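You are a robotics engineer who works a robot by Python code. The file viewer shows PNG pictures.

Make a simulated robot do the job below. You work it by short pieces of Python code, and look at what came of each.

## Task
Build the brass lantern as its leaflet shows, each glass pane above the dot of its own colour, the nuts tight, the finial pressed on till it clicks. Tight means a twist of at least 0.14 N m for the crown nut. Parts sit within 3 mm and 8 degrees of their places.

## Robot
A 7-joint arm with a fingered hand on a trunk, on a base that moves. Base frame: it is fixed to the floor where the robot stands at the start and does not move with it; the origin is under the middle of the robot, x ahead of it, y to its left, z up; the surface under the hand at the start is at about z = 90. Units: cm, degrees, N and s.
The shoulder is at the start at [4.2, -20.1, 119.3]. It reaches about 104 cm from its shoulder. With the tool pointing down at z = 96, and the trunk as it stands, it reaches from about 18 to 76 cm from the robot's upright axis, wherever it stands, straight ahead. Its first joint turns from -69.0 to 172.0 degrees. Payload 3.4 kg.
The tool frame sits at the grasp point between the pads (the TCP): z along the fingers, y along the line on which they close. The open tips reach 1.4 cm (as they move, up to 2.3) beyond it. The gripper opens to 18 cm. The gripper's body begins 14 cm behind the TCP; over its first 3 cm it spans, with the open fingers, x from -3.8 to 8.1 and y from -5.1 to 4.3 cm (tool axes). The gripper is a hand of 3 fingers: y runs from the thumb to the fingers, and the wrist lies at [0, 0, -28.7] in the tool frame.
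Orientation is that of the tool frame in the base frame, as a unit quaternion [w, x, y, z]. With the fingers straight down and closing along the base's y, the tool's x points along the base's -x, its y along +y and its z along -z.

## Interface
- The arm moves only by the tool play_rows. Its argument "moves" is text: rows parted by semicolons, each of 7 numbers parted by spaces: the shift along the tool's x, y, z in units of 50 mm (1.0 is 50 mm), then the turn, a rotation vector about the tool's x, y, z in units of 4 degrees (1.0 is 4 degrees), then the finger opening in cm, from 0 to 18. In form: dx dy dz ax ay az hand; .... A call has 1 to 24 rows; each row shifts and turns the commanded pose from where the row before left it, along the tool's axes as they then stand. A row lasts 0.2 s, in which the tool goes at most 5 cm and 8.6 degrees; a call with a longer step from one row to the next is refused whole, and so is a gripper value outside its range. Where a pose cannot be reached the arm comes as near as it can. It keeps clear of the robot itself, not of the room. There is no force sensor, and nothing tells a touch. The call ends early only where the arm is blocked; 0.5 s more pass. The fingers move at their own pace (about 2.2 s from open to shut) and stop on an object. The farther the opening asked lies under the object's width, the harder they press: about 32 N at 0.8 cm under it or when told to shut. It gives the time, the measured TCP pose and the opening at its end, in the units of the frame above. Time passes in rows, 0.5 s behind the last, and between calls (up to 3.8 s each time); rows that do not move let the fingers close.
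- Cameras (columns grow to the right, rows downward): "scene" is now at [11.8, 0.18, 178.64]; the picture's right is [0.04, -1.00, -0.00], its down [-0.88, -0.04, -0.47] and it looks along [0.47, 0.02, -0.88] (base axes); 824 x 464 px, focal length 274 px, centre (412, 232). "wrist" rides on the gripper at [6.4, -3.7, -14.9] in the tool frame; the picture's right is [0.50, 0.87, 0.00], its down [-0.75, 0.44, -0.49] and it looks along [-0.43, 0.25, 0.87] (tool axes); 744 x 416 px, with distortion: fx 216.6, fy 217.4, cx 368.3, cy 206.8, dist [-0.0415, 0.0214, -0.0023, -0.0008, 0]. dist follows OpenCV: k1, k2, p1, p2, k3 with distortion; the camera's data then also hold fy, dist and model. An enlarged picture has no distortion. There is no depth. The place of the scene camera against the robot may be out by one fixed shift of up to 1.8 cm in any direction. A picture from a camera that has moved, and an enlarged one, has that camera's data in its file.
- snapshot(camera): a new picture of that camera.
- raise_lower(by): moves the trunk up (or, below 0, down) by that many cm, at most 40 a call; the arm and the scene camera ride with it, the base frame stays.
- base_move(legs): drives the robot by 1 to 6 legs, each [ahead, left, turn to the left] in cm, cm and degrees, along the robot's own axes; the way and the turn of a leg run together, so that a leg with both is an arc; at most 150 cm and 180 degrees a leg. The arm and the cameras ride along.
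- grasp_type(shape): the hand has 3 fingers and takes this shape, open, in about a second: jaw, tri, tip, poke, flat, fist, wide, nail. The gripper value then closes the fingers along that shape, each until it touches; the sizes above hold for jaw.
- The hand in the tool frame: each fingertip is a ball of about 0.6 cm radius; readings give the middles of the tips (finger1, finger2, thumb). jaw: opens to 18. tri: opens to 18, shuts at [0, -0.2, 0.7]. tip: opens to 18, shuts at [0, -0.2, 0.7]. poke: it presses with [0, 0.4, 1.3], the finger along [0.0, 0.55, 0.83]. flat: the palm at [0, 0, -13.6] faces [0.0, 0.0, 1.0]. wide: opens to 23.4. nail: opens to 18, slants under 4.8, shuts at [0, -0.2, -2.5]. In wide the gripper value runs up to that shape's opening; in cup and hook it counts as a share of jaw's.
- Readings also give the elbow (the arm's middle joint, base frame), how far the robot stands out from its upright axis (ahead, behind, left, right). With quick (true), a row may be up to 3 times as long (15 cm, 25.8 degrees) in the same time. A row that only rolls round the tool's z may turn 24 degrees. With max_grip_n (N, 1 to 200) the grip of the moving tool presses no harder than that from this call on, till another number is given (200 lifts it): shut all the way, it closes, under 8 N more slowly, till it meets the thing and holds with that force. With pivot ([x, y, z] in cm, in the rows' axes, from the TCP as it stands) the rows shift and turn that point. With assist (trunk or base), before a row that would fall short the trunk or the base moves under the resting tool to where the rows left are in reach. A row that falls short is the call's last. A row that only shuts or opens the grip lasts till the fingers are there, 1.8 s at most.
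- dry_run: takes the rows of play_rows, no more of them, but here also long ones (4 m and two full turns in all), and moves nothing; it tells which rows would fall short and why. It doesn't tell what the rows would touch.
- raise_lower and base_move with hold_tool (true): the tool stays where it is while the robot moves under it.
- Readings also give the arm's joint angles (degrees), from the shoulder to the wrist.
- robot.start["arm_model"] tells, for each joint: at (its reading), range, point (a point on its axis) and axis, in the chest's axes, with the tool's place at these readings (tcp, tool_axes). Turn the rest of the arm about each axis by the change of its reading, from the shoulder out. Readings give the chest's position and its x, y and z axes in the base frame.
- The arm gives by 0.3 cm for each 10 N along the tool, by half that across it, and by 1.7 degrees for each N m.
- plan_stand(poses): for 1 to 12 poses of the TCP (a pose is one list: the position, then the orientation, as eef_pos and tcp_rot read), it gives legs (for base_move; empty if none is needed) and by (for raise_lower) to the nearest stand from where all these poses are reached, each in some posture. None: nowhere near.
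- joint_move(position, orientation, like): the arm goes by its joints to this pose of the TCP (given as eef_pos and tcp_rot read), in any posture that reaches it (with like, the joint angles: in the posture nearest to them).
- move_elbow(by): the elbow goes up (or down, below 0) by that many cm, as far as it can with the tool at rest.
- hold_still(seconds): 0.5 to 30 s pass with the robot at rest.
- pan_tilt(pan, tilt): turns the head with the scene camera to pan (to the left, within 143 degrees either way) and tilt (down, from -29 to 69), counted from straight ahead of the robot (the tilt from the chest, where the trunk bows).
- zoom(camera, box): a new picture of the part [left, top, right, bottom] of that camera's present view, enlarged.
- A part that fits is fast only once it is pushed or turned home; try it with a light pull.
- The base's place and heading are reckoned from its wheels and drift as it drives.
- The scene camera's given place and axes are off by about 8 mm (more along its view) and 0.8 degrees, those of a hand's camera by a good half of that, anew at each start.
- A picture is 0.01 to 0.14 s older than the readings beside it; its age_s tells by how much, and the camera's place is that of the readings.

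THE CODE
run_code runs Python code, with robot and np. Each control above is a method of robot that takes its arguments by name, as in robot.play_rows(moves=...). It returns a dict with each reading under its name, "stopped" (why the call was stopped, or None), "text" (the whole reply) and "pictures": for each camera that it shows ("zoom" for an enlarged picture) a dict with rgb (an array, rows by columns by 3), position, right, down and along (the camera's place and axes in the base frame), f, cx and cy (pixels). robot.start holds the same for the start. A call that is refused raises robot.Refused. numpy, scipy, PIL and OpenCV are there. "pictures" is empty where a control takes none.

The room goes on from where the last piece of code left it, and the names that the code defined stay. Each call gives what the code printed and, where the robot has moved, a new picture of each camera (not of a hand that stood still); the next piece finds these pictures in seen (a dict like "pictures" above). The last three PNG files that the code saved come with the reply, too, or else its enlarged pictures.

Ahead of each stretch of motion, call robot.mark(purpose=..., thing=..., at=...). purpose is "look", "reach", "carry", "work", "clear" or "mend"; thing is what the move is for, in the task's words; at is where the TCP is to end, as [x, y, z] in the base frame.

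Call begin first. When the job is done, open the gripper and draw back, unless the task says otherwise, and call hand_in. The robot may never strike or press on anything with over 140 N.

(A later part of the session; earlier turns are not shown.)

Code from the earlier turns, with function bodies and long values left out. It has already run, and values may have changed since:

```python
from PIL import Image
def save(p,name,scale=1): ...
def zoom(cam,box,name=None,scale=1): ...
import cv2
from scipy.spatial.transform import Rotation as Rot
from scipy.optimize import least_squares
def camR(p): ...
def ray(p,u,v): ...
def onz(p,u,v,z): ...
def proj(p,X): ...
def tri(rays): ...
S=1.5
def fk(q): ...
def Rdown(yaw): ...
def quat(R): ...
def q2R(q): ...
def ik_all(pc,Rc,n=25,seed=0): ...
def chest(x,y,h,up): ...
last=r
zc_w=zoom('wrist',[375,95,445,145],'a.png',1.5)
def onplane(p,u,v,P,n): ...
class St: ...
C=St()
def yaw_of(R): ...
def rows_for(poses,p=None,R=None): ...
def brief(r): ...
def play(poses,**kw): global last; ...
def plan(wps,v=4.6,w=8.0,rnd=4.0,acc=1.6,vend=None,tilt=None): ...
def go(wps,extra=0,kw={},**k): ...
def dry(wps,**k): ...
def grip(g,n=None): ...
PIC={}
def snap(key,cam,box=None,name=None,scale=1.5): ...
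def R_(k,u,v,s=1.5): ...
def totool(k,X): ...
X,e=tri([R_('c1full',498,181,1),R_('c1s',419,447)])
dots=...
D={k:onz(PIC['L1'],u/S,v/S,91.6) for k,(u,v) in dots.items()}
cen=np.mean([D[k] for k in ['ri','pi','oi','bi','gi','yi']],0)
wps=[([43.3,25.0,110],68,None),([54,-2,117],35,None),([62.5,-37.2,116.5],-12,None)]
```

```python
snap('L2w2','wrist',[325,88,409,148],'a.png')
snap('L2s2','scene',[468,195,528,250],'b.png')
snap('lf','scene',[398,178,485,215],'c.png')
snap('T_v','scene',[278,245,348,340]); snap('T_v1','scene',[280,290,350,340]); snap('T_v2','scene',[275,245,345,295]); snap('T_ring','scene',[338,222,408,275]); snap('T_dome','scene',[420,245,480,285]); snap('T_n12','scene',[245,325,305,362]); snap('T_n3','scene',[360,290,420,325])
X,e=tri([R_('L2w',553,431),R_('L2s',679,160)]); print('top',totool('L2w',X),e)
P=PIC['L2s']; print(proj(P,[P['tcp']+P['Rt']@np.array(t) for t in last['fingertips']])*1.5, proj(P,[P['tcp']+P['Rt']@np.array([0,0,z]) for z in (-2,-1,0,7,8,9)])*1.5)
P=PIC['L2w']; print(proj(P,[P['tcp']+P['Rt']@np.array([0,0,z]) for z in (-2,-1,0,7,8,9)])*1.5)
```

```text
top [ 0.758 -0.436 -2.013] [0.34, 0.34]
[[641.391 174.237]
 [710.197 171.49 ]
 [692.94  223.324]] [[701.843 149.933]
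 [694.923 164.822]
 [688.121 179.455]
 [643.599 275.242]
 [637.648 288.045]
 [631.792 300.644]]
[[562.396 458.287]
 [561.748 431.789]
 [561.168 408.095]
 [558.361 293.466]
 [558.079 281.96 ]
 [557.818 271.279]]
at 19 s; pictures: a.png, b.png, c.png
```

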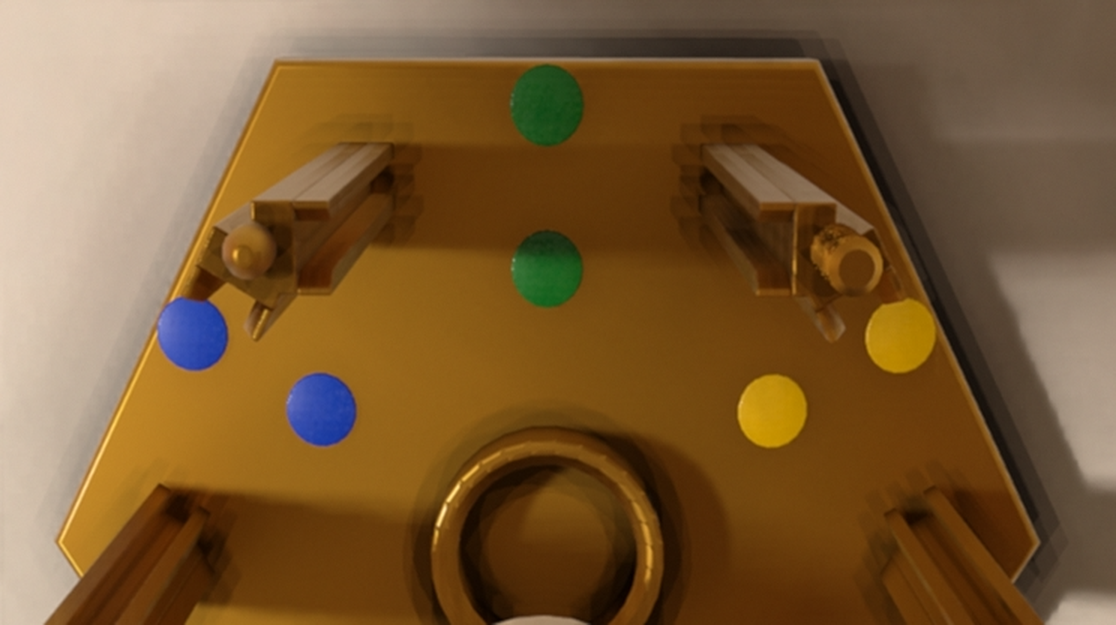

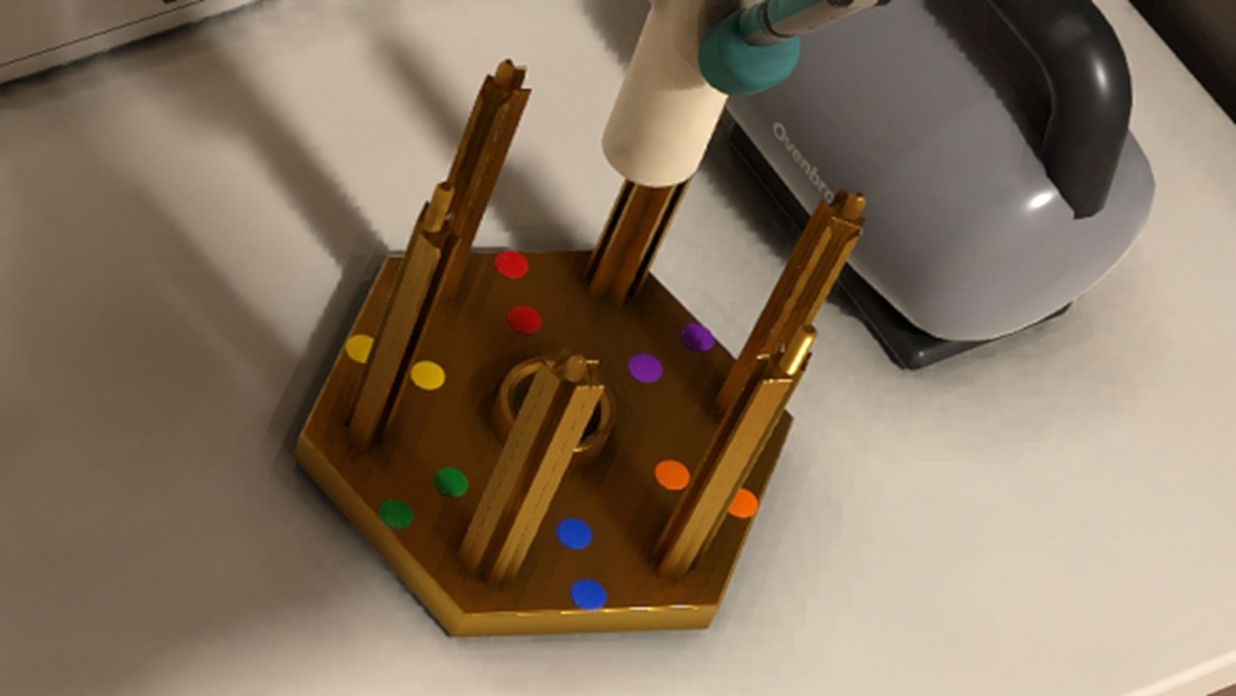

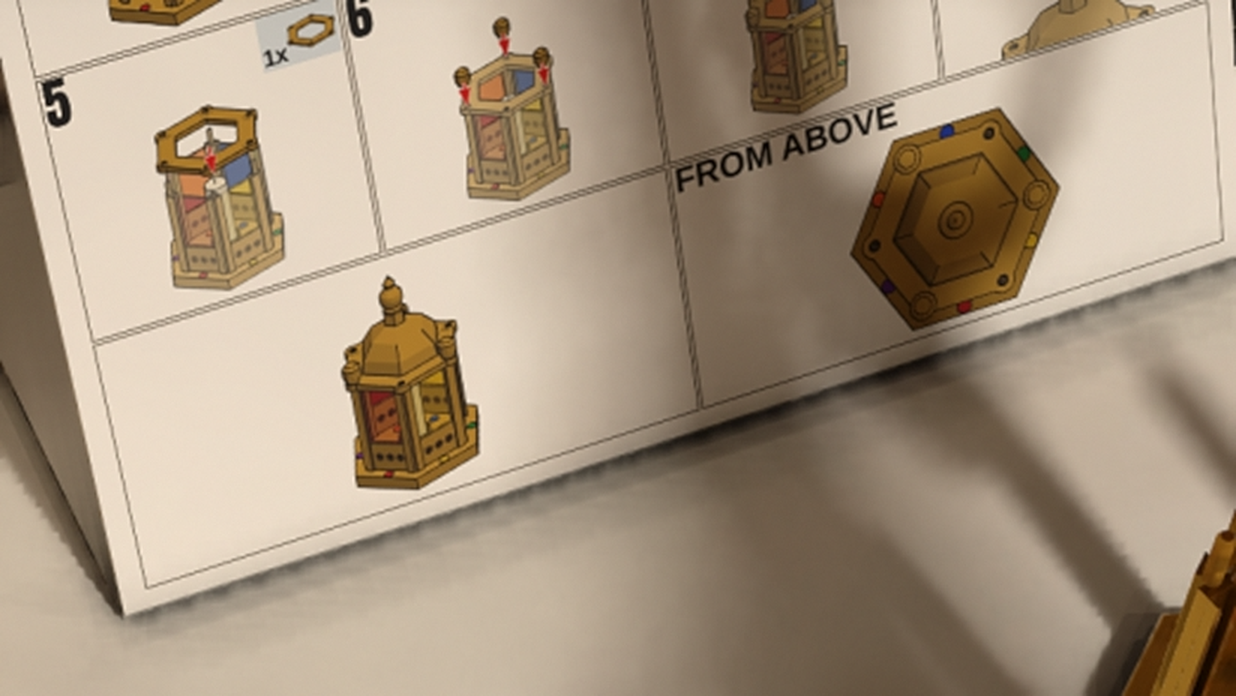

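```python
SIDE=dict(r=0,y=60,g=120,b=180,o=240,p=300)
def dotc(P,u,v,rad,s=1.5):
    """sub-pixel centre of a colour dot near (u,v) (shown-picture px); returns centre in native px and fit residual"""
    im=np.asarray(P['rgb']).astype(np.float32); u/=s;v/=s;rad/=s
    from scipy.ndimage import map_coordinates,gaussian_filter
    ch=im/(im.sum(2,keepdims=True)+20)*400; f=np.dstack([ch,im.sum(2)*0.12]); f=gaussian_filter(f,(0.7,0.7,0))
    for it in range(2):
        pts=[]
        for a in np.linspace(0,2*np.pi,48,endpoint=False):
            t=np.arange(0.55*rad,1.45*rad,0.2); xs=u+t*np.cos(a)-0.5; ys=v+t*np.sin(a)-0.5
            pr=np.stack([map_coordinates(f[...,c],[ys,xs],order=1,mode='nearest') for c in range(4)],1)
            g=np.linalg.norm(np.diff(pr,axis=0),axis=1); g=np.maximum(g-0.5*g.max(),0); tt=((t[:-1]+0.1)*g).sum()/max(g.sum(),1e-9)
            pts.append([u+tt*np.cos(a),v+tt*np.sin(a)])
        pts=np.array(pts,np.float32); keep=np.ones(len(pts),bool)
        for j in range(3):
            (cx,cy),(A,B),th=cv2.fitEllipse(pts[keep]); c,s_=np.cos(np.radians(th)),np.sin(np.radians(th))
            d=pts-[cx,cy]; e=(np.hypot((d[:,0]*c+d[:,1]*s_)/(A/2),(-d[:,0]*s_+d[:,1]*c)/(B/2))-1)*rad
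            keep=np.abs(e)<max(0.4,np.percentile(np.abs(e),75))
        u,v=cx,cy
    return np.array([u,v]),float(np.std(e[keep])),(A,B)
OBS=[]  # (pic key, point name, uv native, sigma px)
def adddots(k,d,rad):
    for n,(u,v) in d.items():
        c,e,ab=dotc(PIC[k],u,v,rad); OBS.append((k,n,c,0.7)); print(k,n,(c*1.5-[u,v]).round(1),round(e,2),np.round(ab,1),end=' | ')
    print()
adddots('L2w2',dict(go=(547,105),gi=(547,268),bo=(193,333),bi=(321,409),yo=(900,335),yi=(772,410)),37)
adddots('L2w',dict(oi=(461,245),ri=(622,245)),13)
adddots('L2s2',dict(ro=(511,264),ri=(524,319),po=(696,337),pi=(645,368),oi=(672,474),bi=(573,533),bo=(588,594),gi=(450,482),go=(395,514),yi=(428,375)),16)
adddots('L1',{k:v for k,v in dots.items() if k!='oo'},14)
def corr(P,x):
    """corrected camera; x: dict of 6-vectors (cm, deg) in camera axes"""
    d=x[P['cam']]; R=camR(P); U,_,Vt=np.linalg.svd(R); R=U@Vt
    Q=dict(P); Q['position']=P['position']+R@d[:3]; R2=R@Rot.from_rotvec(np.radians(d[3:])).as_matrix()
    Q['right'],Q['down'],Q['along']=R2.T; return Q
def lanpt(n,L):
    a=np.radians(L['yaw']+SIDE[n[0]]); r=L['ri'] if n[1]=='i' else L['ro']
    return np.array([L['x']+r*np.cos(a),L['y']+r*np.sin(a),L['z']])
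print(np.array(PIC['L2w']['right']).tolist(),PIC['L2w']['position'].tolist())
print(totool('L2w',PIC['L2w']['position']),totool('c1w',PIC['c1w']['position']),totool('c2w',PIC['c2w']['position']))
print(PIC['L2w']['Rt'].T@camR(PIC['L2w']))
```

```text
L2w2 go [-0.4  0.4] 0.12 [48.1 53.7] | L2w2 gi [-0.2  1.5] 0.12 [46.7 49.9] | L2w2 bo [-0.8  0.5] 0.11 [46.1 50.5] | L2w2 bi [0.  0.9] 0.05 [45.9 49.2] | L2w2 yo [2.7 0.7] 0.51 [48.  52.9] | L2w2 yi [0.7 1.5] 0.14 [46.6 50.4] | 
L2w oi [0.9 0.6] 0.09 [16.7 17.3] | L2w ri [0.5 0.9] 0.12 [15.5 16.3] | 
L2s2 ro [0.5 0.8] 0.22 [18.  22.7] | L2s2 ri [0.5 1.1] 0.15 [18.4 22.6] | L2s2 po [0.7 1. ] 0.18 [17.8 24.6] | L2s2 pi [0.2 0.3] 0.05 [20.  24.9] | L2s2 oi [-0.4  0.2] 0.21 [21.1 25.6] | L2s2 bi [1.1 0.8] 0.04 [20.6 25.1] | L2s2 bo [0.2 0.5] 0.14 [20.1 25.2] | L2s2 gi [0.6 0.4] 0.12 [18.6 23.2] | L2s2 go [0.8 0.5] 0.09 [18.7 23. ] | L2s2 yi [-2.1 -0.3] 0.23 [19.  27.1] | 
L1 ro [-0.2  0.4] 0.16 [14.9 19.8] | L1 ri [0.8 1.1] 0.16 [15.3 19. ] | L1 po [0.5 0.8] 0.17 [15.  21.4] | L1 pi [0.4 0. ] 0.04 [17.1 21.3] | L1 oi [0.5 0.1] 0.18 [17.5 21.8] | L1 bi [-0.3  0.3] 0.05 [17.5 21.4] | L1 bo [-0.3  0.5] 0.12 [17.1 21.5] | L1 gi [0.  0.7] 0.08 [15.7 19.5] | L1 go [0.9 0.5] 0.15 [16.3 19.9] | L1 yi [-0.8  0.1] 0.19 [16.3 22.1] | 
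[0.9506, 0.3102, 0.0069] [59.93, -30.13, 131.33]
[  6.182  -3.795 -14.823] [  6.562  -3.522 -14.908] [  6.418  -3.597 -14.838]
[[ 0.499 -0.755 -0.425]
 [ 0.867  0.435  0.244]
 [ 0.    -0.49   0.872]]
at 19 s; pictures: none, as the robot has not moved
```

```python
P=PIC['L2w2']
for z in (91.3,91.6,91.9):
    W={n:onz(PIC[k],*uv,z) for k,n,uv,_ in OBS if k.startswith('L2w')}
    def f(x):
        L=dict(x=x[0],y=x[1],yaw=x[2],ri=x[3],ro=x[4],z=z); return np.concatenate([(lanpt(n,L)-W[n])[:2] for n in W])
    s=least_squares(f,[62,-37,-12,4.4,6.8]); print(z,s.x,np.abs(s.fun).max())
for kk in ('L1','L2s2'):
  for z in (91.6,):
    W={n:onz(PIC[k],*uv,z) for k,n,uv,_ in OBS if k==kk}
    s=least_squares(f,[62,-37,-12,4.4,6.8]); print(kk,z,s.x,np.abs(s.fun).max())
for k in ('L2w','c1w','c2w'):
    print(k,PIC[k]['read']['chest position'],PIC[k]['read']['chest axes'],PIC[k]['read']['robot x, y, heading'], np.degrees(Rot.from_matrix((PIC[k]['Rt'].T@camR(PIC[k]))@(PIC['L2w']['Rt'].T@camR(PIC['L2w'])).T).as_rotvec()))
    rd=PIC[k]['read']; p,R,_=fk(np.array(rd['joint angles'])); Rc=np.array(rd['chest axes']).T; print('   fk',Rc@p+rd['chest position'],rd['eef_pos'],PIC[k]['cmd'][0])
# candle bottom: near edge of the bottom rim
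P=PIC['L2w']
for zt in (7,8,8.5):
    b=onz(P,543/S,225/S,P['tcp'][2]-zt); print(zt,totool('L2w',b))
```

```text
91.3 [ 62.537 -38.519 -12.12    4.448   6.883] 0.011964241738482428
91.6 [ 62.518 -38.456 -12.12    4.415   6.832] 0.011874577382613438
91.9 [ 62.498 -38.393 -12.12    4.382   6.78 ] 0.011784911998461212
L1 91.6 [ 62.444 -37.226 -11.924   4.428   6.815] 0.04924892561357552
L2s2 91.6 [ 62.433 -37.232 -11.921   4.433   6.82 ] 0.05627989414874435
L2w [2.38, 15.99, 133.97] [[0.8996, 0.4367, -0.0062], [-0.4367, 0.8996, 0.0072], [0.0087, -0.0038, 1.0]] [1.93, 16.82, 25.6] [ 0. -0. -0.]
   fk [ 61.98  -37.258 116.789] [62.48, -36.95, 116.52] [ 62.5 -37.2 116.5]
c1w [2.41, 16.57, 134.33] [[0.8996, 0.4367, -0.0073], [-0.4367, 0.8996, 0.0039], [0.0083, -0.0004, 1.0]] [1.93, 16.82, 25.6] [-0.154 -0.067  0.021]
   fk [ 43.01   25.248 105.304] [43.41, 25.2, 104.98] [ 43.2   25.25 105.  ]
c2w [2.41, 16.57, 134.33] [[0.8996, 0.4367, -0.0073], [-0.4367, 0.8996, 0.004], [0.0083, -0.0004, 1.0]] [1.93, 16.82, 25.6] [-0.299 -0.128  0.047]
   fk [42.764 25.281 99.019] [43.01, 25.27, 98.82] [43.   25.25 98.6 ]
7 [ 1.381 -1.263  6.994]
8 [ 1.161 -1.147  7.995]
8.5 [ 1.051 -1.088  8.495]
at 19 s; pictures: none, as the robot has not moved
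```

```python
r=go([([62.9,-38.6,112],-12.1,None),([62.9,-38.6,103.2],-12.1,None)],v=3.0,acc=1.0,rnd=3)
snap('L3full','wrist')
snap('L3w','wrist',[290,70,450,220],'a.png')
snap('L3s','scene',[462,190,532,252],'b.png')
```

```text
t 20.9 pos [62.83, -38.64, 103.3] err [-0.07 -0.04  0.1 ] rot err [-0.03 -0.32  0.24] yaw -11.86 gap 2.51 stop None
  q [81.8, 101.3, -85.6, 89.3, 91.3, -85.7, 25.8] elbow [25.4, -36.8, 134.81] tips [[1.66, 1.0, 0.76], [-1.4, 0.93, 0.64], [-0.01, -1.89, 0.73]]
at 21 s; pictures: scene, wrist, a.png, b.png
```

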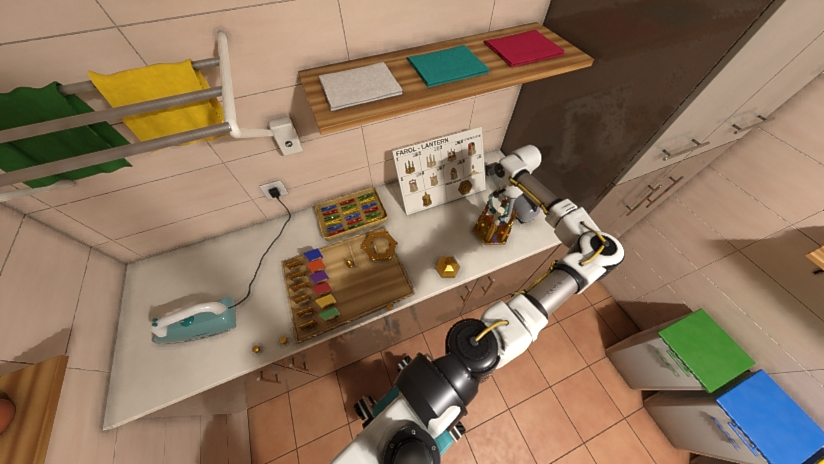

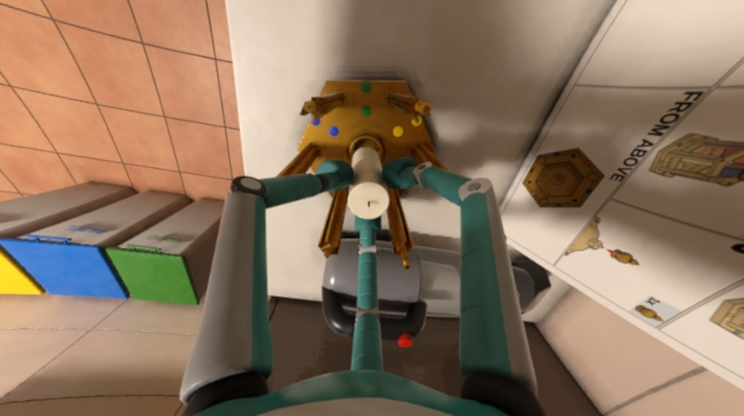

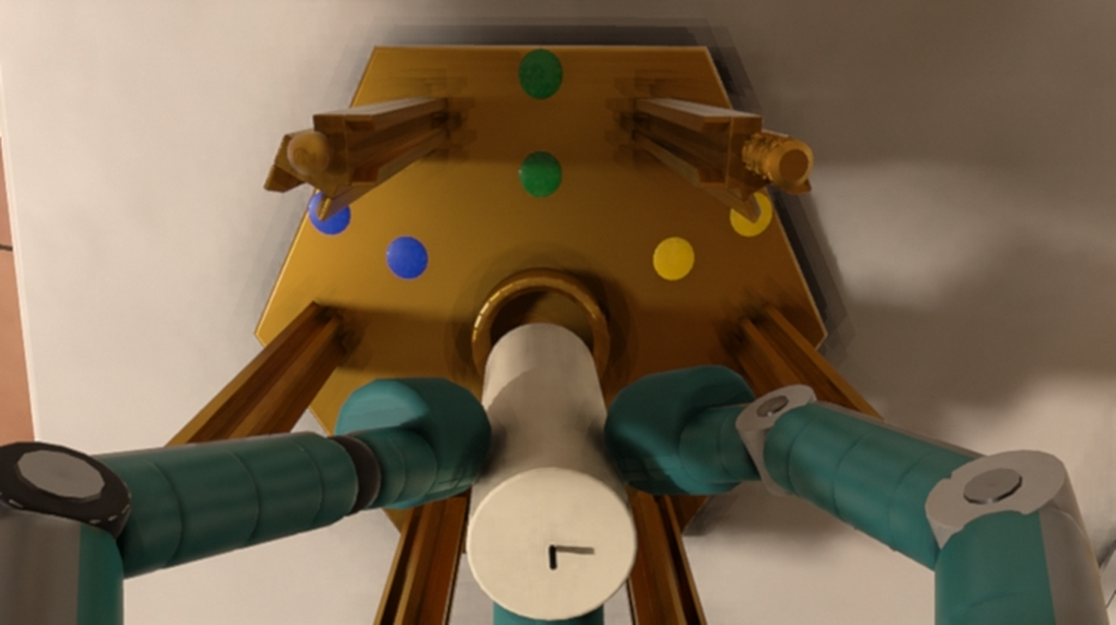

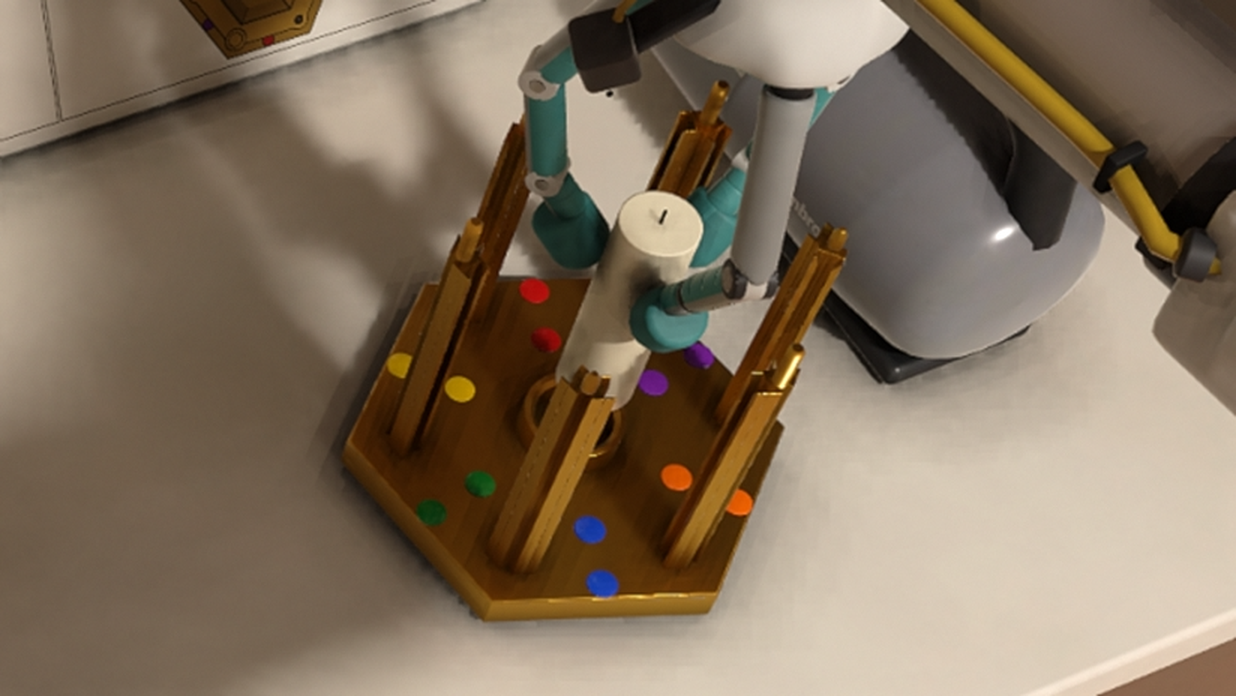

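```python
snap('L3a','wrist',[290,82,366,126],'a.png')
snap('L3b','wrist',[372,82,448,126],'b.png')
snap('L3c','wrist',[325,120,409,180],'c.png')
adddots('L3w',dict(go=(541,73),gi=(541,174),bi=(407,257),yi=(673,258)),21)
adddots('L3s',dict(ro=(534,291),ri=(545,340),pi=(653,382),oi=(676,477),bi=(590,529),bo=(602,583),gi=(480,483),go=(431,512),yi=(460,389)),14)
for z in (91.3,91.6,91.9):
    W={n:onz(PIC[k],*uv,z) for k,n,uv,_ in OBS if k=='L3w'}
    s=least_squares(f,[62,-37,-12,4.4,6.8]); print(z,s.x,np.abs(s.fun).max())
print(totool('L3w',PIC['L3w']['position']),PIC['L3w']['position'])
```

```text
L3w go [-0.6  1.2] 0.11 [28.4 32.1] | L3w gi [-0.6  0.6] 0.14 [27.3 29.4] | L3w bi [-0.2  0.9] 0.05 [26.8 29. ] | L3w yi [0.9 0.9] 0.13 [27.4 29.8] | 
L3s ro [ 0.1 -0.2] 0.19 [15.9 20.6] | L3s ri [ 1.8 -0.4] 0.25 [15.3 21.6] | L3s pi [0.4 1.1] 0.12 [18.  21.2] | L3s oi [-0.4 -0.5] 0.19 [18.7 22.1] | L3s bi [-0.3  0.6] 0.04 [18.1 22.4] | L3s bo [0.3 0.5] 0.14 [17.7 22.5] | L3s gi [0.5 1.1] 0.07 [16.1 20.3] | L3s go [0.8 0.5] 0.11 [16.3 19.8] | L3s yi [-1.5 -0.7] 0.22 [16.9 23.8] | 
91.3 [ 62.534 -38.369 -12.15    4.442   6.863] 0.0012556682669213615
91.6 [ 62.51  -38.293 -12.15    4.392   6.786] 0.0012416427860628687
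91.9 [ 62.486 -38.217 -12.15    4.343   6.71 ] 0.0012276191129743097
[  6.448  -3.751 -14.878] [ 60.4  -31.55 118.16]
at 21 s; pictures: a.png, b.png, c.png
```

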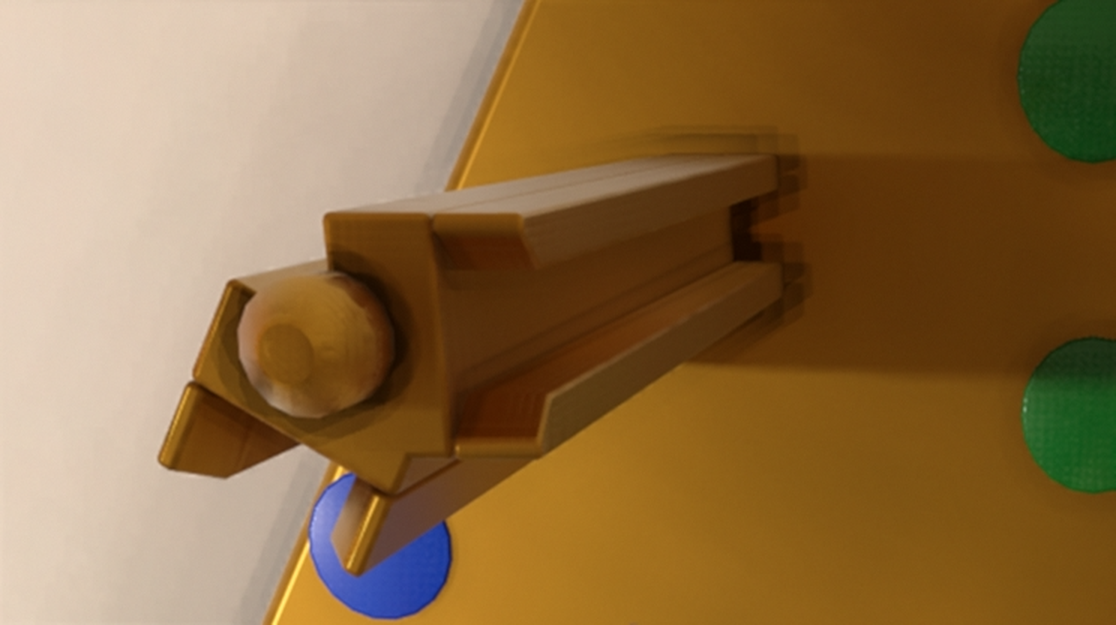

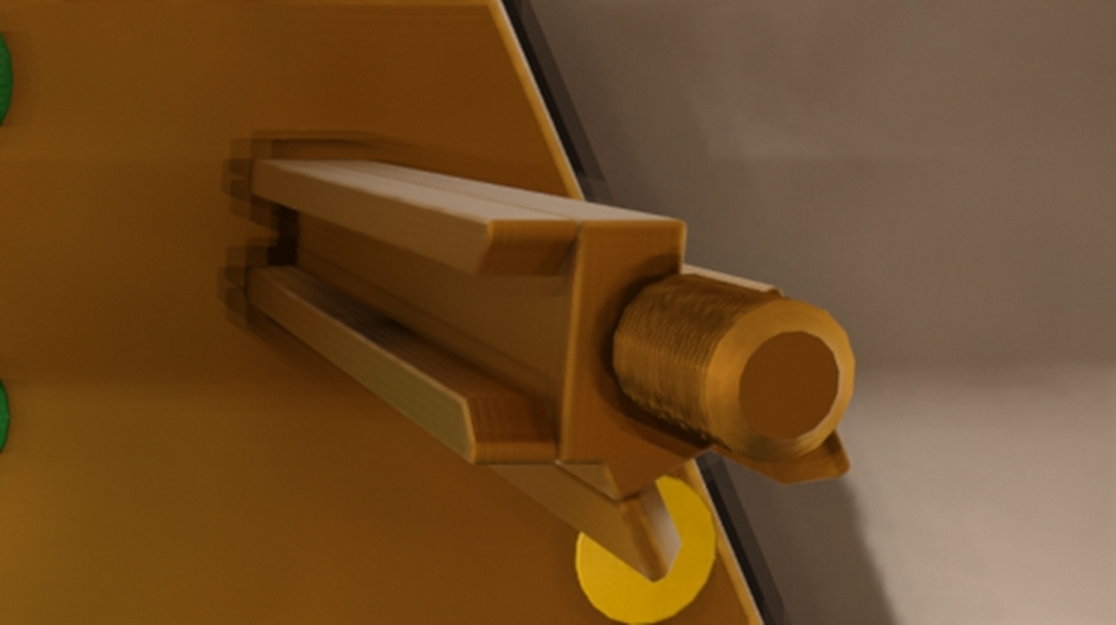

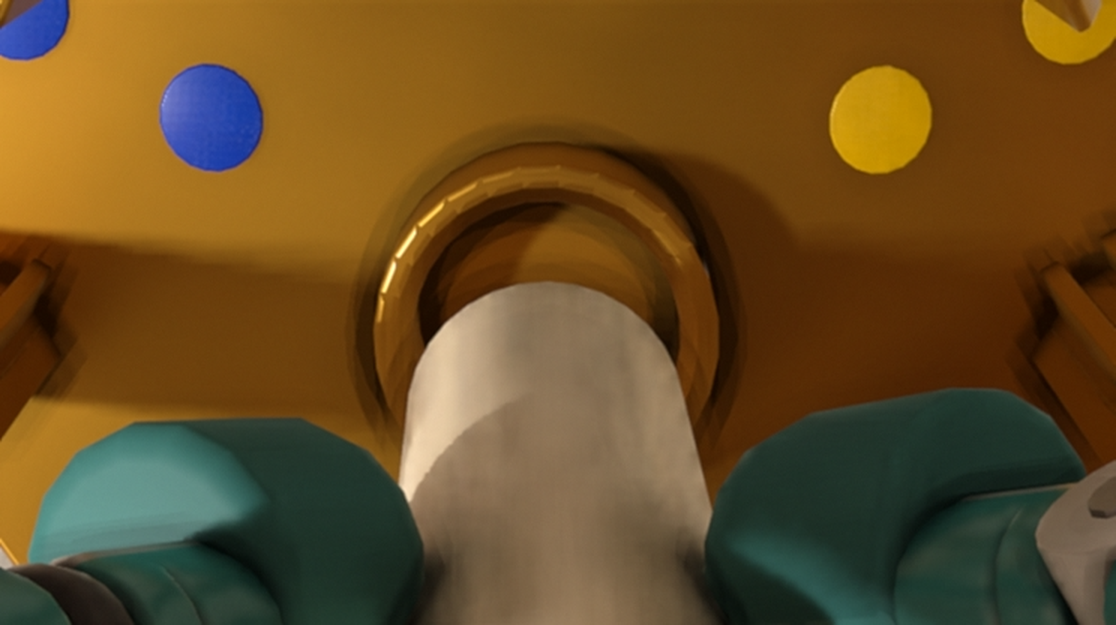

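```python
ZB=91.27
W={n:onz(PIC[k],*uv,ZB) for k,n,uv,_ in OBS if k=='L3w'}; z=ZB
s=least_squares(f,[62,-37,-12,4.4,6.8]); Lc=np.r_[s.x[:2],ZB]; Ly=s.x[2]; print(s.x)
def side(X,ang,Lc=None,Ly_=None):
    Lc=globals()['Lc'] if Lc is None else Lc; a=np.radians((Ly if Ly_ is None else Ly_)+ang); n=np.array([np.cos(a),np.sin(a),0]); t=np.array([-n[1],n[0],0]); d=X-Lc; return np.array([d@n,d@t,d[2]])
def Z(k,u,v,z,s=1.5): return onz(PIC[k],u/s,v/s,z)
for n,(k,u,v) in dict(L_out=('L3a',776,157),L_outin=('L3a',777,191),L_inout=('L3a',780,263),L_in=('L3a',780,298),L_back=('L3a',733,262),R_out=('L3b',255,162),R_outin=('L3b',253,195),R_inout=('L3b',248,268),R_in=('L3b',247,303),R_back=('L3b',297,265)).items(): print(n,side(Z(k,u,v,ZB),120))
for zt in (102.3,102.6,102.9):
    print(zt)
    for n,(k,u,v) in dict(L_out=('L3a',521,215),L_back=('L3a',434,216),L_core=('L3a',326,214),L_in=('L3a',541,455),L_inback=('L3a',453,456),R_out=('L3b',492,221),R_back=('L3b',580,222),R_in=('L3b',473,462),R_inback=('L3b',559,461),studbase=('L3b',684,352),pinbase=('L3a',330,342)).items(): print('  ',n,side(Z(k,u,v,zt),120))
for zt in (104,104.3,104.6,105): print(zt,'stud top',side(Z('L3b',790,384,zt),150),'dia',np.linalg.norm(Z('L3b',705,378,zt-0.15)-Z('L3b',855,378,zt-0.15)))
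for zt in (103.3,103.6,103.9): print(zt,'pin top',side(Z('L3a',288,352,zt),150+0),side(Z('L3a',288,352,zt),150-0)[:2],np.linalg.norm(side(Z('L3a',288,352,zt),0)[:2]))
print('cup outer base',side(Z('L3c',546,143,ZB),120))
for zt in (92.3,92.6,93): print(zt,'rim near',side(Z('L3c',546,167,zt),120),'L',side(Z('L3c',374,325,zt),120),'R',side(Z('L3c',719,325,zt),120),'innerL',side(Z('L3c',419,310,zt-.4),120),'innerR',side(Z('L3c',679,320,zt-.4),120))
for zt in (7.8,8.3,8.6): print('candle near edge',side(Z('L3c',547,282,103.3-zt),120))
```

```text
[ 62.536 -38.377 -12.15    4.447   6.871]
L_out [6.314 2.494 0.   ]
L_outin [6.076 2.498 0.   ]
L_inout [5.565 2.501 0.   ]
L_in [5.312 2.514 0.   ]
L_back [5.57  2.876 0.   ]
R_out [ 6.315 -2.513  0.   ]
R_outin [ 6.083 -2.509  0.   ]
R_inout [ 5.561 -2.496  0.   ]
R_in [ 5.307 -2.501  0.   ]
R_back [ 5.585 -2.889  0.   ]
102.3
   L_out [ 6.412  2.65  11.03 ]
   L_back [ 6.406  3.057 11.03 ]
   L_core [ 6.412  3.56  11.03 ]
   L_in [ 5.375  2.651 11.03 ]
   L_inback [ 5.368  3.077 11.03 ]
   R_out [ 6.418 -2.636 11.03 ]
   R_back [ 6.416 -3.051 11.03 ]
   R_in [ 5.368 -2.638 11.03 ]
   R_inback [ 5.374 -3.058 11.03 ]
   studbase [ 5.861 -3.61  11.03 ]
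   pinbase [ 5.868  3.609 11.03 ]
102.6
   L_out [ 6.426  2.599 11.33 ]
   L_back [ 6.42   2.998 11.33 ]
   L_core [ 6.426  3.492 11.33 ]
   L_in [ 5.408  2.6   11.33 ]
   L_inback [ 5.402  3.018 11.33 ]
   R_out [ 6.432 -2.587 11.33 ]
   R_back [ 6.43  -2.994 11.33 ]
   R_in [ 5.402 -2.589 11.33 ]
   R_inback [ 5.408 -3.001 11.33 ]
   studbase [ 5.885 -3.542 11.33 ]
   pinbase [ 5.893  3.54  11.33 ]
102.9
   L_out [ 6.44   2.548 11.63 ]
   L_back [ 6.435  2.939 11.63 ]
   L_core [ 6.44   3.423 11.63 ]
   L_in [ 5.442  2.548 11.63 ]
   L_inback [ 5.436  2.958 11.63 ]
   R_out [ 6.446 -2.538 11.63 ]
   R_back [ 6.444 -2.938 11.63 ]
   R_in [ 5.436 -2.541 11.63 ]
   R_inback [ 5.442 -2.944 11.63 ]
   studbase [ 5.91  -3.475 11.63 ]
   pinbase [ 5.917  3.471 11.63 ]
104 stud top [ 3.238 -6.144 12.73 ] dia 0.6537151150846211
104.3 stud top [ 3.3   -6.091 13.03 ] dia 0.640010395690811
104.6 stud top [ 3.362 -6.037 13.33 ] dia 0.6263056762970076
105 stud top [ 3.444 -5.966 13.73 ] dia 0.6080327171052506
103.3 pin top [ 6.902  0.138 12.03 ] [6.902 0.138] 6.902895791900667
103.6 pin top [ 6.887  0.062 12.33 ] [6.887 0.062] 6.8869244213772
103.9 pin top [ 6.872 -0.014 12.63 ] [ 6.872 -0.014] 6.8717892310597835
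cup outer base [1.96  0.003 0.   ]
92.3 rim near [1.901 0.001 1.03 ] L [0.126 1.986 1.03 ] R [ 0.137 -1.997  1.03 ] innerL [0.194 1.485 0.63 ] innerR [ 0.086 -1.556  0.63 ]
92.6 rim near [ 1.962 -0.     1.33 ] L [0.207 1.962 1.33 ] R [ 0.219 -1.974  1.33 ] innerL [0.274 1.468 0.93 ] innerR [ 0.167 -1.539  0.93 ]
93 rim near [ 2.043 -0.001  1.73 ] L [0.316 1.93  1.73 ] R [ 0.327 -1.944  1.73 ] innerL [0.38  1.444 1.33 ] innerR [ 0.275 -1.516  1.33 ]
candle near edge [ 1.433 -0.016  4.23 ]
candle near edge [ 1.307 -0.015  3.73 ]
candle near edge [ 1.231 -0.015  3.43 ]
at 21 s; pictures: none, as the robot has not moved
```

```python
def circ(pts):
    pts=np.array(pts)[:,:2]; s=least_squares(lambda x:np.linalg.norm(pts-x[:2],axis=1)-x[2],np.r_[pts.mean(0),1.5]); return s.x
arc=[(547,282),(480,297),(440,329),(415,368),(612,296),(655,331),(678,369)]
top=[(553,467),(467,543),(637,543),(553,619),(493,489),(613,489),(493,597),(612,597)]
for zt in (8,8.5,9): print(zt,circ([side(Z('L3c',u,v,103.3-zt),120) for u,v in arc]))
for zt in (-0.5,-1,-1.5,-2): print(zt,circ([side(Z('L3w',u,v,103.3-zt),120) for u,v in top]))
# candle standing on the tray (c1w)
t1=[(539,143),(471,208),(607,208),(539,274)]; b1=[(541,56),(512,66),(571,66),(497,86),(586,86)]
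for zt in (99.2,99.7,100.2,100.7): print(zt,circ([Z('c1w',u,v,zt) for u,v in t1]),circ([Z('c2w',u,v,zt) for u,v in [(555,237),(463,317),(646,317),(555,397)]]))
for zt in (90,90.5): print(zt,circ([Z('c1w',u,v,zt) for u,v in b1]))
```

```text
8 [-0.083 -0.013  1.473]
8.5 [-0.241 -0.012  1.505]
9 [-0.399 -0.011  1.538]
-0.5 [-0.505 -0.242  1.552]
-1 [-0.238 -0.236  1.498]
-1.5 [ 0.029 -0.23   1.444]
-2 [ 0.295 -0.223  1.39 ]
99.2 [43.156 25.161  1.523] [43.411 25.551  1.556]
99.7 [42.982 25.137  1.486] [43.144 25.5    1.502]
100.2 [42.808 25.112  1.449] [42.876 25.45   1.448]
100.7 [42.635 25.088  1.413] [42.609 25.4    1.395]
90 [43.039 25.134  1.476]
90.5 [42.921 25.117  1.451]
at 21 s; pictures: none, as the robot has not moved
```

```python
r=go([([62.85,-38.47,101.5],None,None),([62.83,-38.47,99.45],None,None)],v=1.0,acc=0.6,vend=0.3,rnd=0.5)
snap('L4w','wrist',[290,70,450,230],'a.png')
snap('L4s','scene',[462,190,532,252],'b.png')
```

```text
t 22.6 pos [62.78, -38.38, 99.91] err [-0.05  0.09  0.46] rot err [ 0.04 -0.41  0.24] yaw -11.86 gap 2.55 stop None
  q [79.3, 100.7, -88.7, 88.8, 91.8, -80.0, 25.9] elbow [25.88, -36.42, 135.01] tips [[1.66, 1.0, 0.76], [-1.41, 0.85, 0.73], [-0.01, -1.89, 0.73]]
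at 23 s; pictures: scene, wrist, a.png, b.png
```

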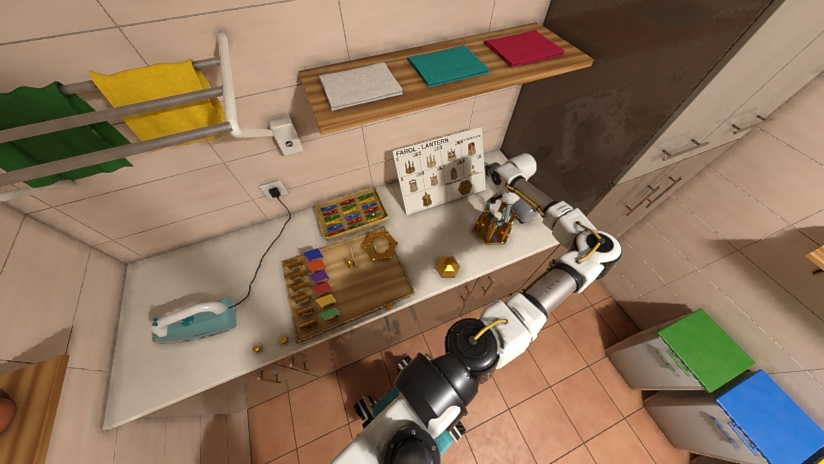

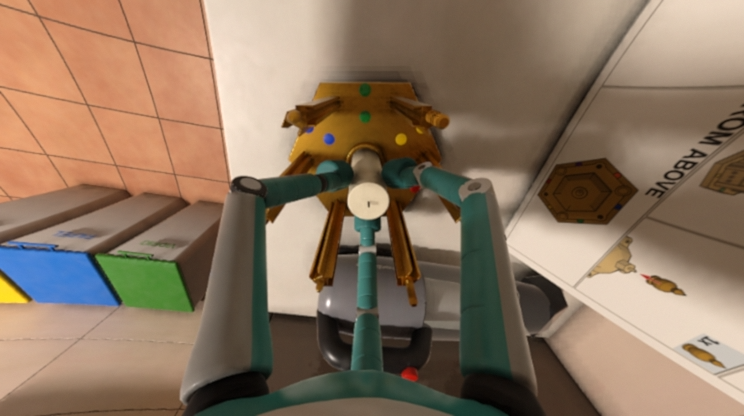

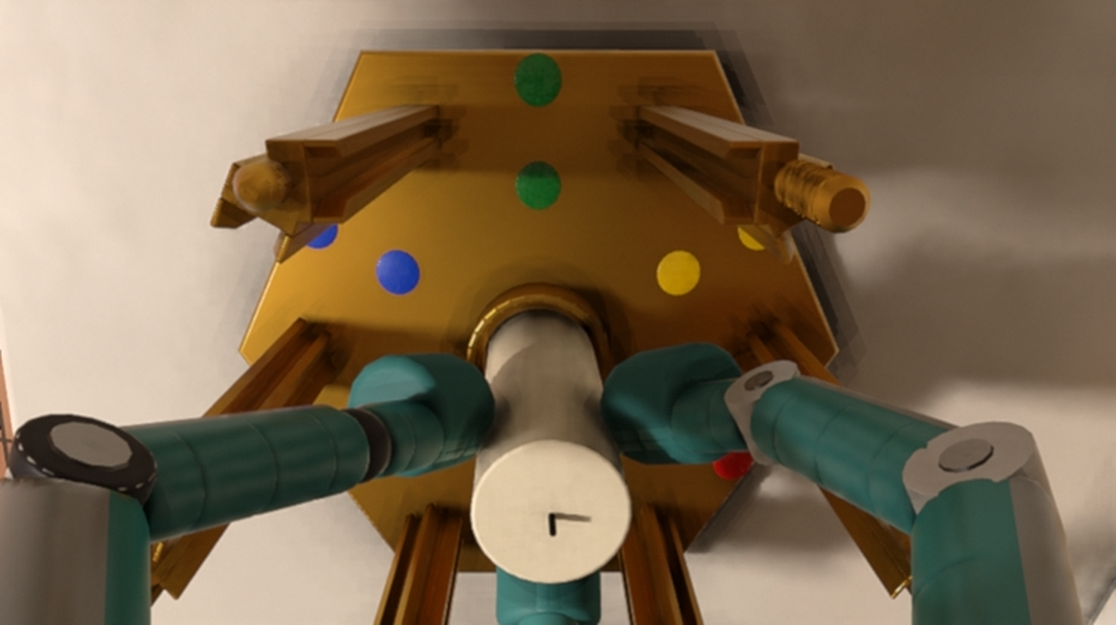

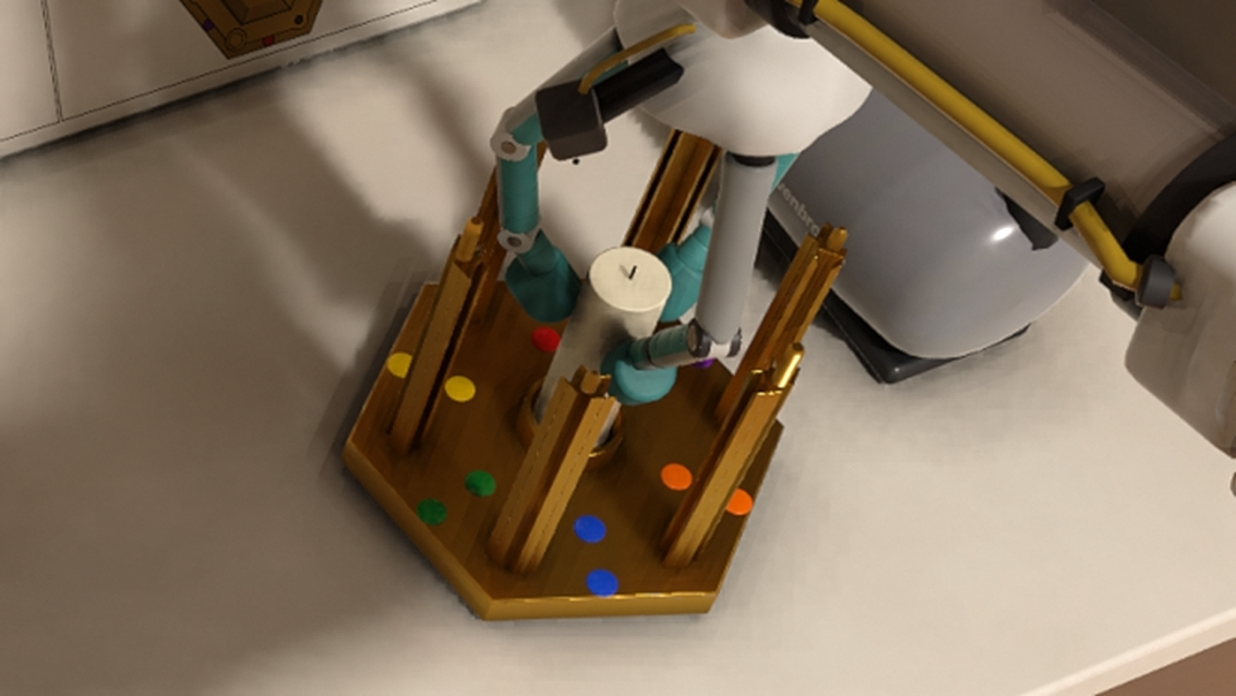

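```python
snap('L4a','wrist',[280,78,370,130]); snap('L4b','wrist',[365,78,455,130])
adddots('L4w',dict(go=(538,80),gi=(538,185),bi=(398,272),yi=(678,272)),23)
robot.mark(purpose='clear',thing='candle',at=[62.8,-38.5,109])
r=play([(C.p+[0,0,0.25],C.R,4.4),(C.p+[0,0,0.25],C.R,4.4),(C.p+[0,0,0.3],C.R,4.4)])
robot.mark(purpose='reach',thing='vent panel 1',at=[40.1,43.5,94])
wps=[([62.8,-38.5,111],-12.1,4.4),([56,0,110],-2,2.0),([41.5,40,105],8,1.8),([40.2,43.5,99],9.3,1.8)]
dry(wps,rnd=[4,15,3],v=4.9)
r=go(wps,rnd=[4,15,3],v=4.9)
snap('V1full','wrist')
snap('V1w','wrist',[300,120,440,220],'a.png')
snap('L5s','scene',[462,190,532,252],'b.png')
```

```text
L4w go [-0.2  0.1] 0.13 [30.6 34.3] | L4w gi [0.  0.8] 0.11 [29.  30.8] | L4w bi [-0.5  0.6] 0.06 [27.9 30.4] | L4w yi [0.7 1.3] 0.14 [28.5 31.1] | 
t 23.7 pos [62.78, -38.27, 99.79] err [-0.05  0.2   0.04] rot err [ 0.05 -0.25  0.24] yaw -11.86 gap 4.47 stop None
  q [79.2, 100.7, -88.6, 88.9, 91.8, -80.0, 25.9] elbow [25.59, -36.61, 134.86] tips [[2.47, 1.42, 0.7], [-2.32, 1.46, 0.63], [-0.05, -2.93, 0.63]]
23 rows
every row is in reach
fingertips at the last pose, as now bent (base frame): [[41.2, 46.4, 98.5], [42.0, 41.5, 98.5], [37.4, 43.2, 98.4]]
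t 28.9 pos [40.17, 43.62, 99.13] err [-0.03  0.12  0.13] rot err [ 0.25 -0.06 -0.06] yaw 9.24 gap 1.71 stop None
  q [82.2, 17.7, -90.6, 113.2, 81.3, -90.3, 112.2] elbow [49.8, 8.05, 128.46] tips [[1.26, 0.8, 0.73], [-1.3, 0.73, 0.65], [0.03, -1.54, 0.74]]
at 29 s; pictures: scene, wrist, a.png, b.png
```

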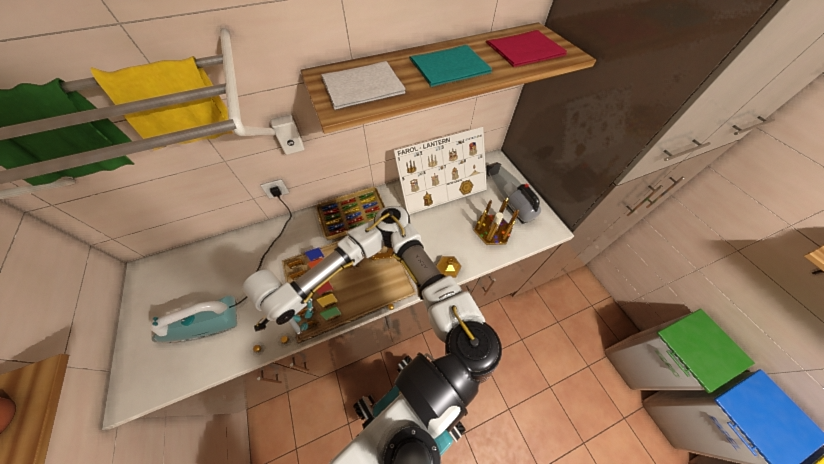

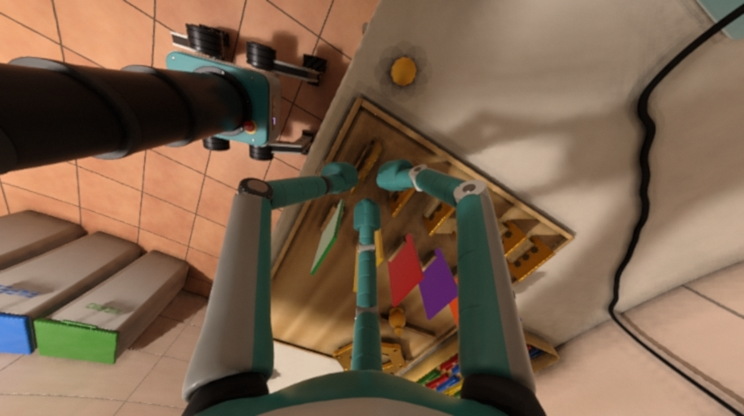

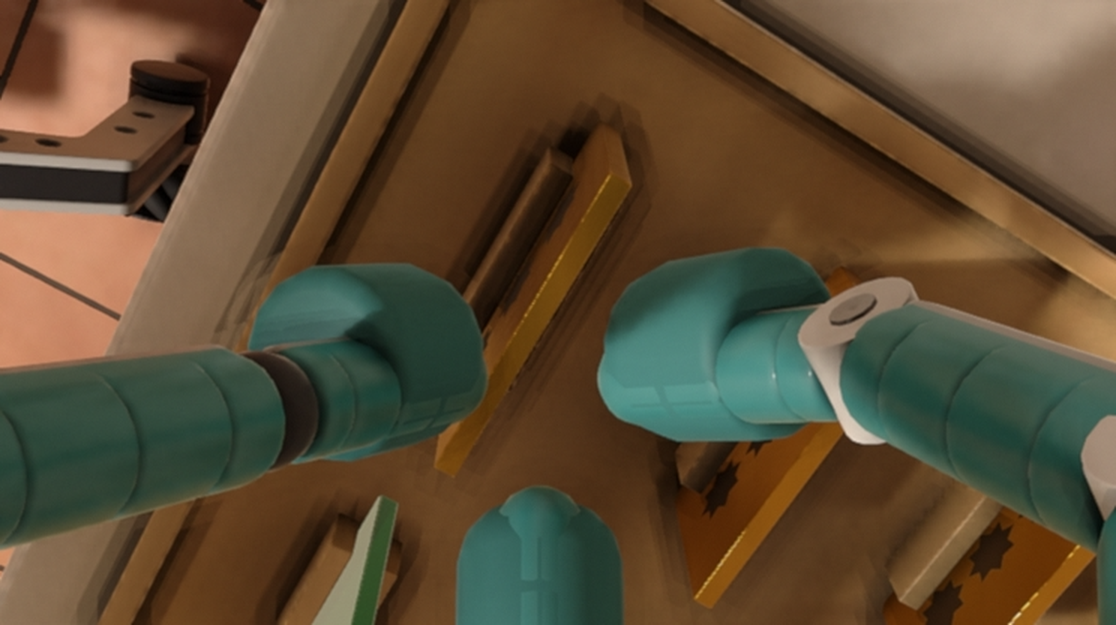

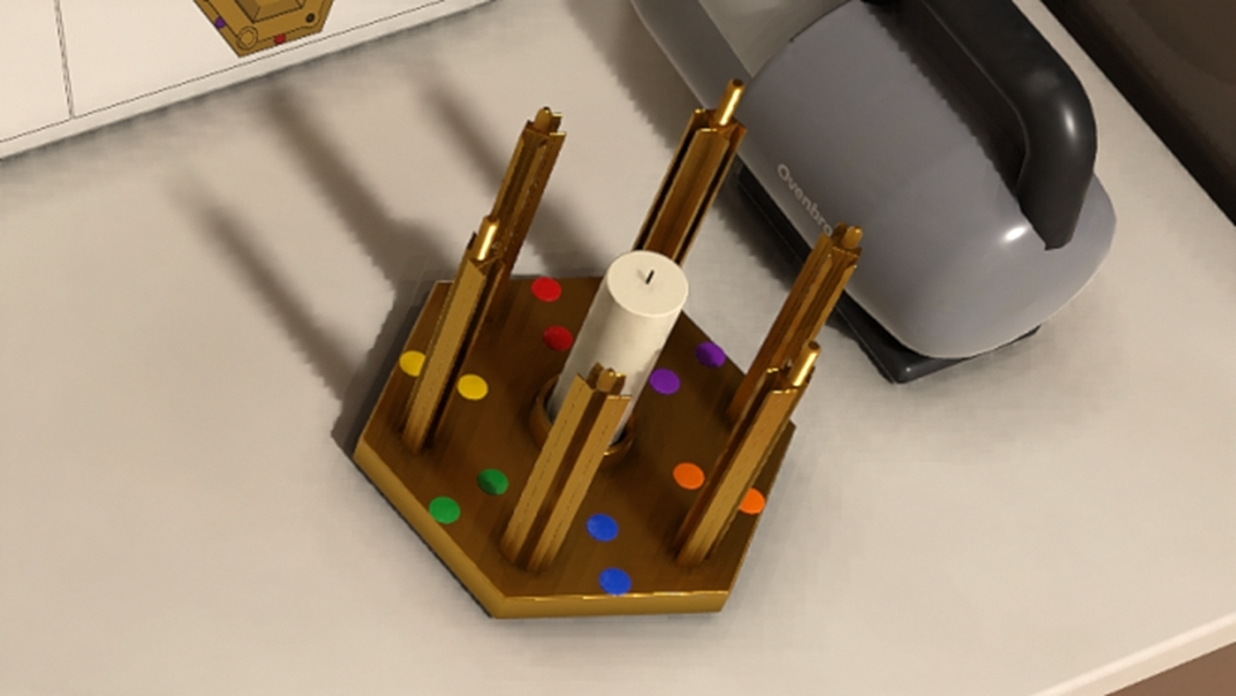

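```python
from PIL import ImageDraw
def overlay(k,name,pts=(),lines=(),balls=(),P=None,s=1.5,crop=None):
    P=PIC[k] if P is None else P
    im=Image.fromarray(np.asarray(P['rgb']).astype(np.uint8)); im=im.resize((int(im.width*s),int(im.height*s)),Image.LANCZOS); d=ImageDraw.Draw(im)
    for X in pts:
        u,v=proj(P,X)[0]*s; d.line([u-4,v,u+4,v],fill=(0,255,255)); d.line([u,v-4,u,v+4],fill=(0,255,255))
    for i,Ls in enumerate(lines):
        d.line([tuple(x) for x in proj(P,Ls)*s],fill=[(0,255,255),(255,0,255),(0,255,0),(255,255,255)][i%4])
    for X,rr in balls:
        w=X-P['position']; w/=np.linalg.norm(w); a=np.cross(w,[0.3,0.5,0.1]); a/=np.linalg.norm(a); b=np.cross(w,a)
        d.line([tuple(x) for x in proj(P,[X+rr*(a*np.cos(t)+b*np.sin(t)) for t in np.linspace(0,6.284,50)])*s],fill=(255,0,255))
    if crop: im=im.crop(crop)
    im.save(name)
def nominal(P):
    Q=dict(P); Q['position']=P['tcp']+P['Rt']@np.array([6.4,-3.7,-14.87]); return Q
P=snap('V1t','wrist',[335,155,405,215])
print(totool('V1t',P['position']))
overlay('V1t','a.png',balls=[(P['tcp']+P['Rt']@np.array(t),0.6) for t in last['fingertips']],P=nominal(P))
snap('V1p','wrist',[295,190,475,330],'b.png')
save(PIC['T_v'],'c.png',1.5)
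```

```text
[  6.575  -3.635 -15.069]
at 29 s; pictures: a.png, b.png, c.png
```

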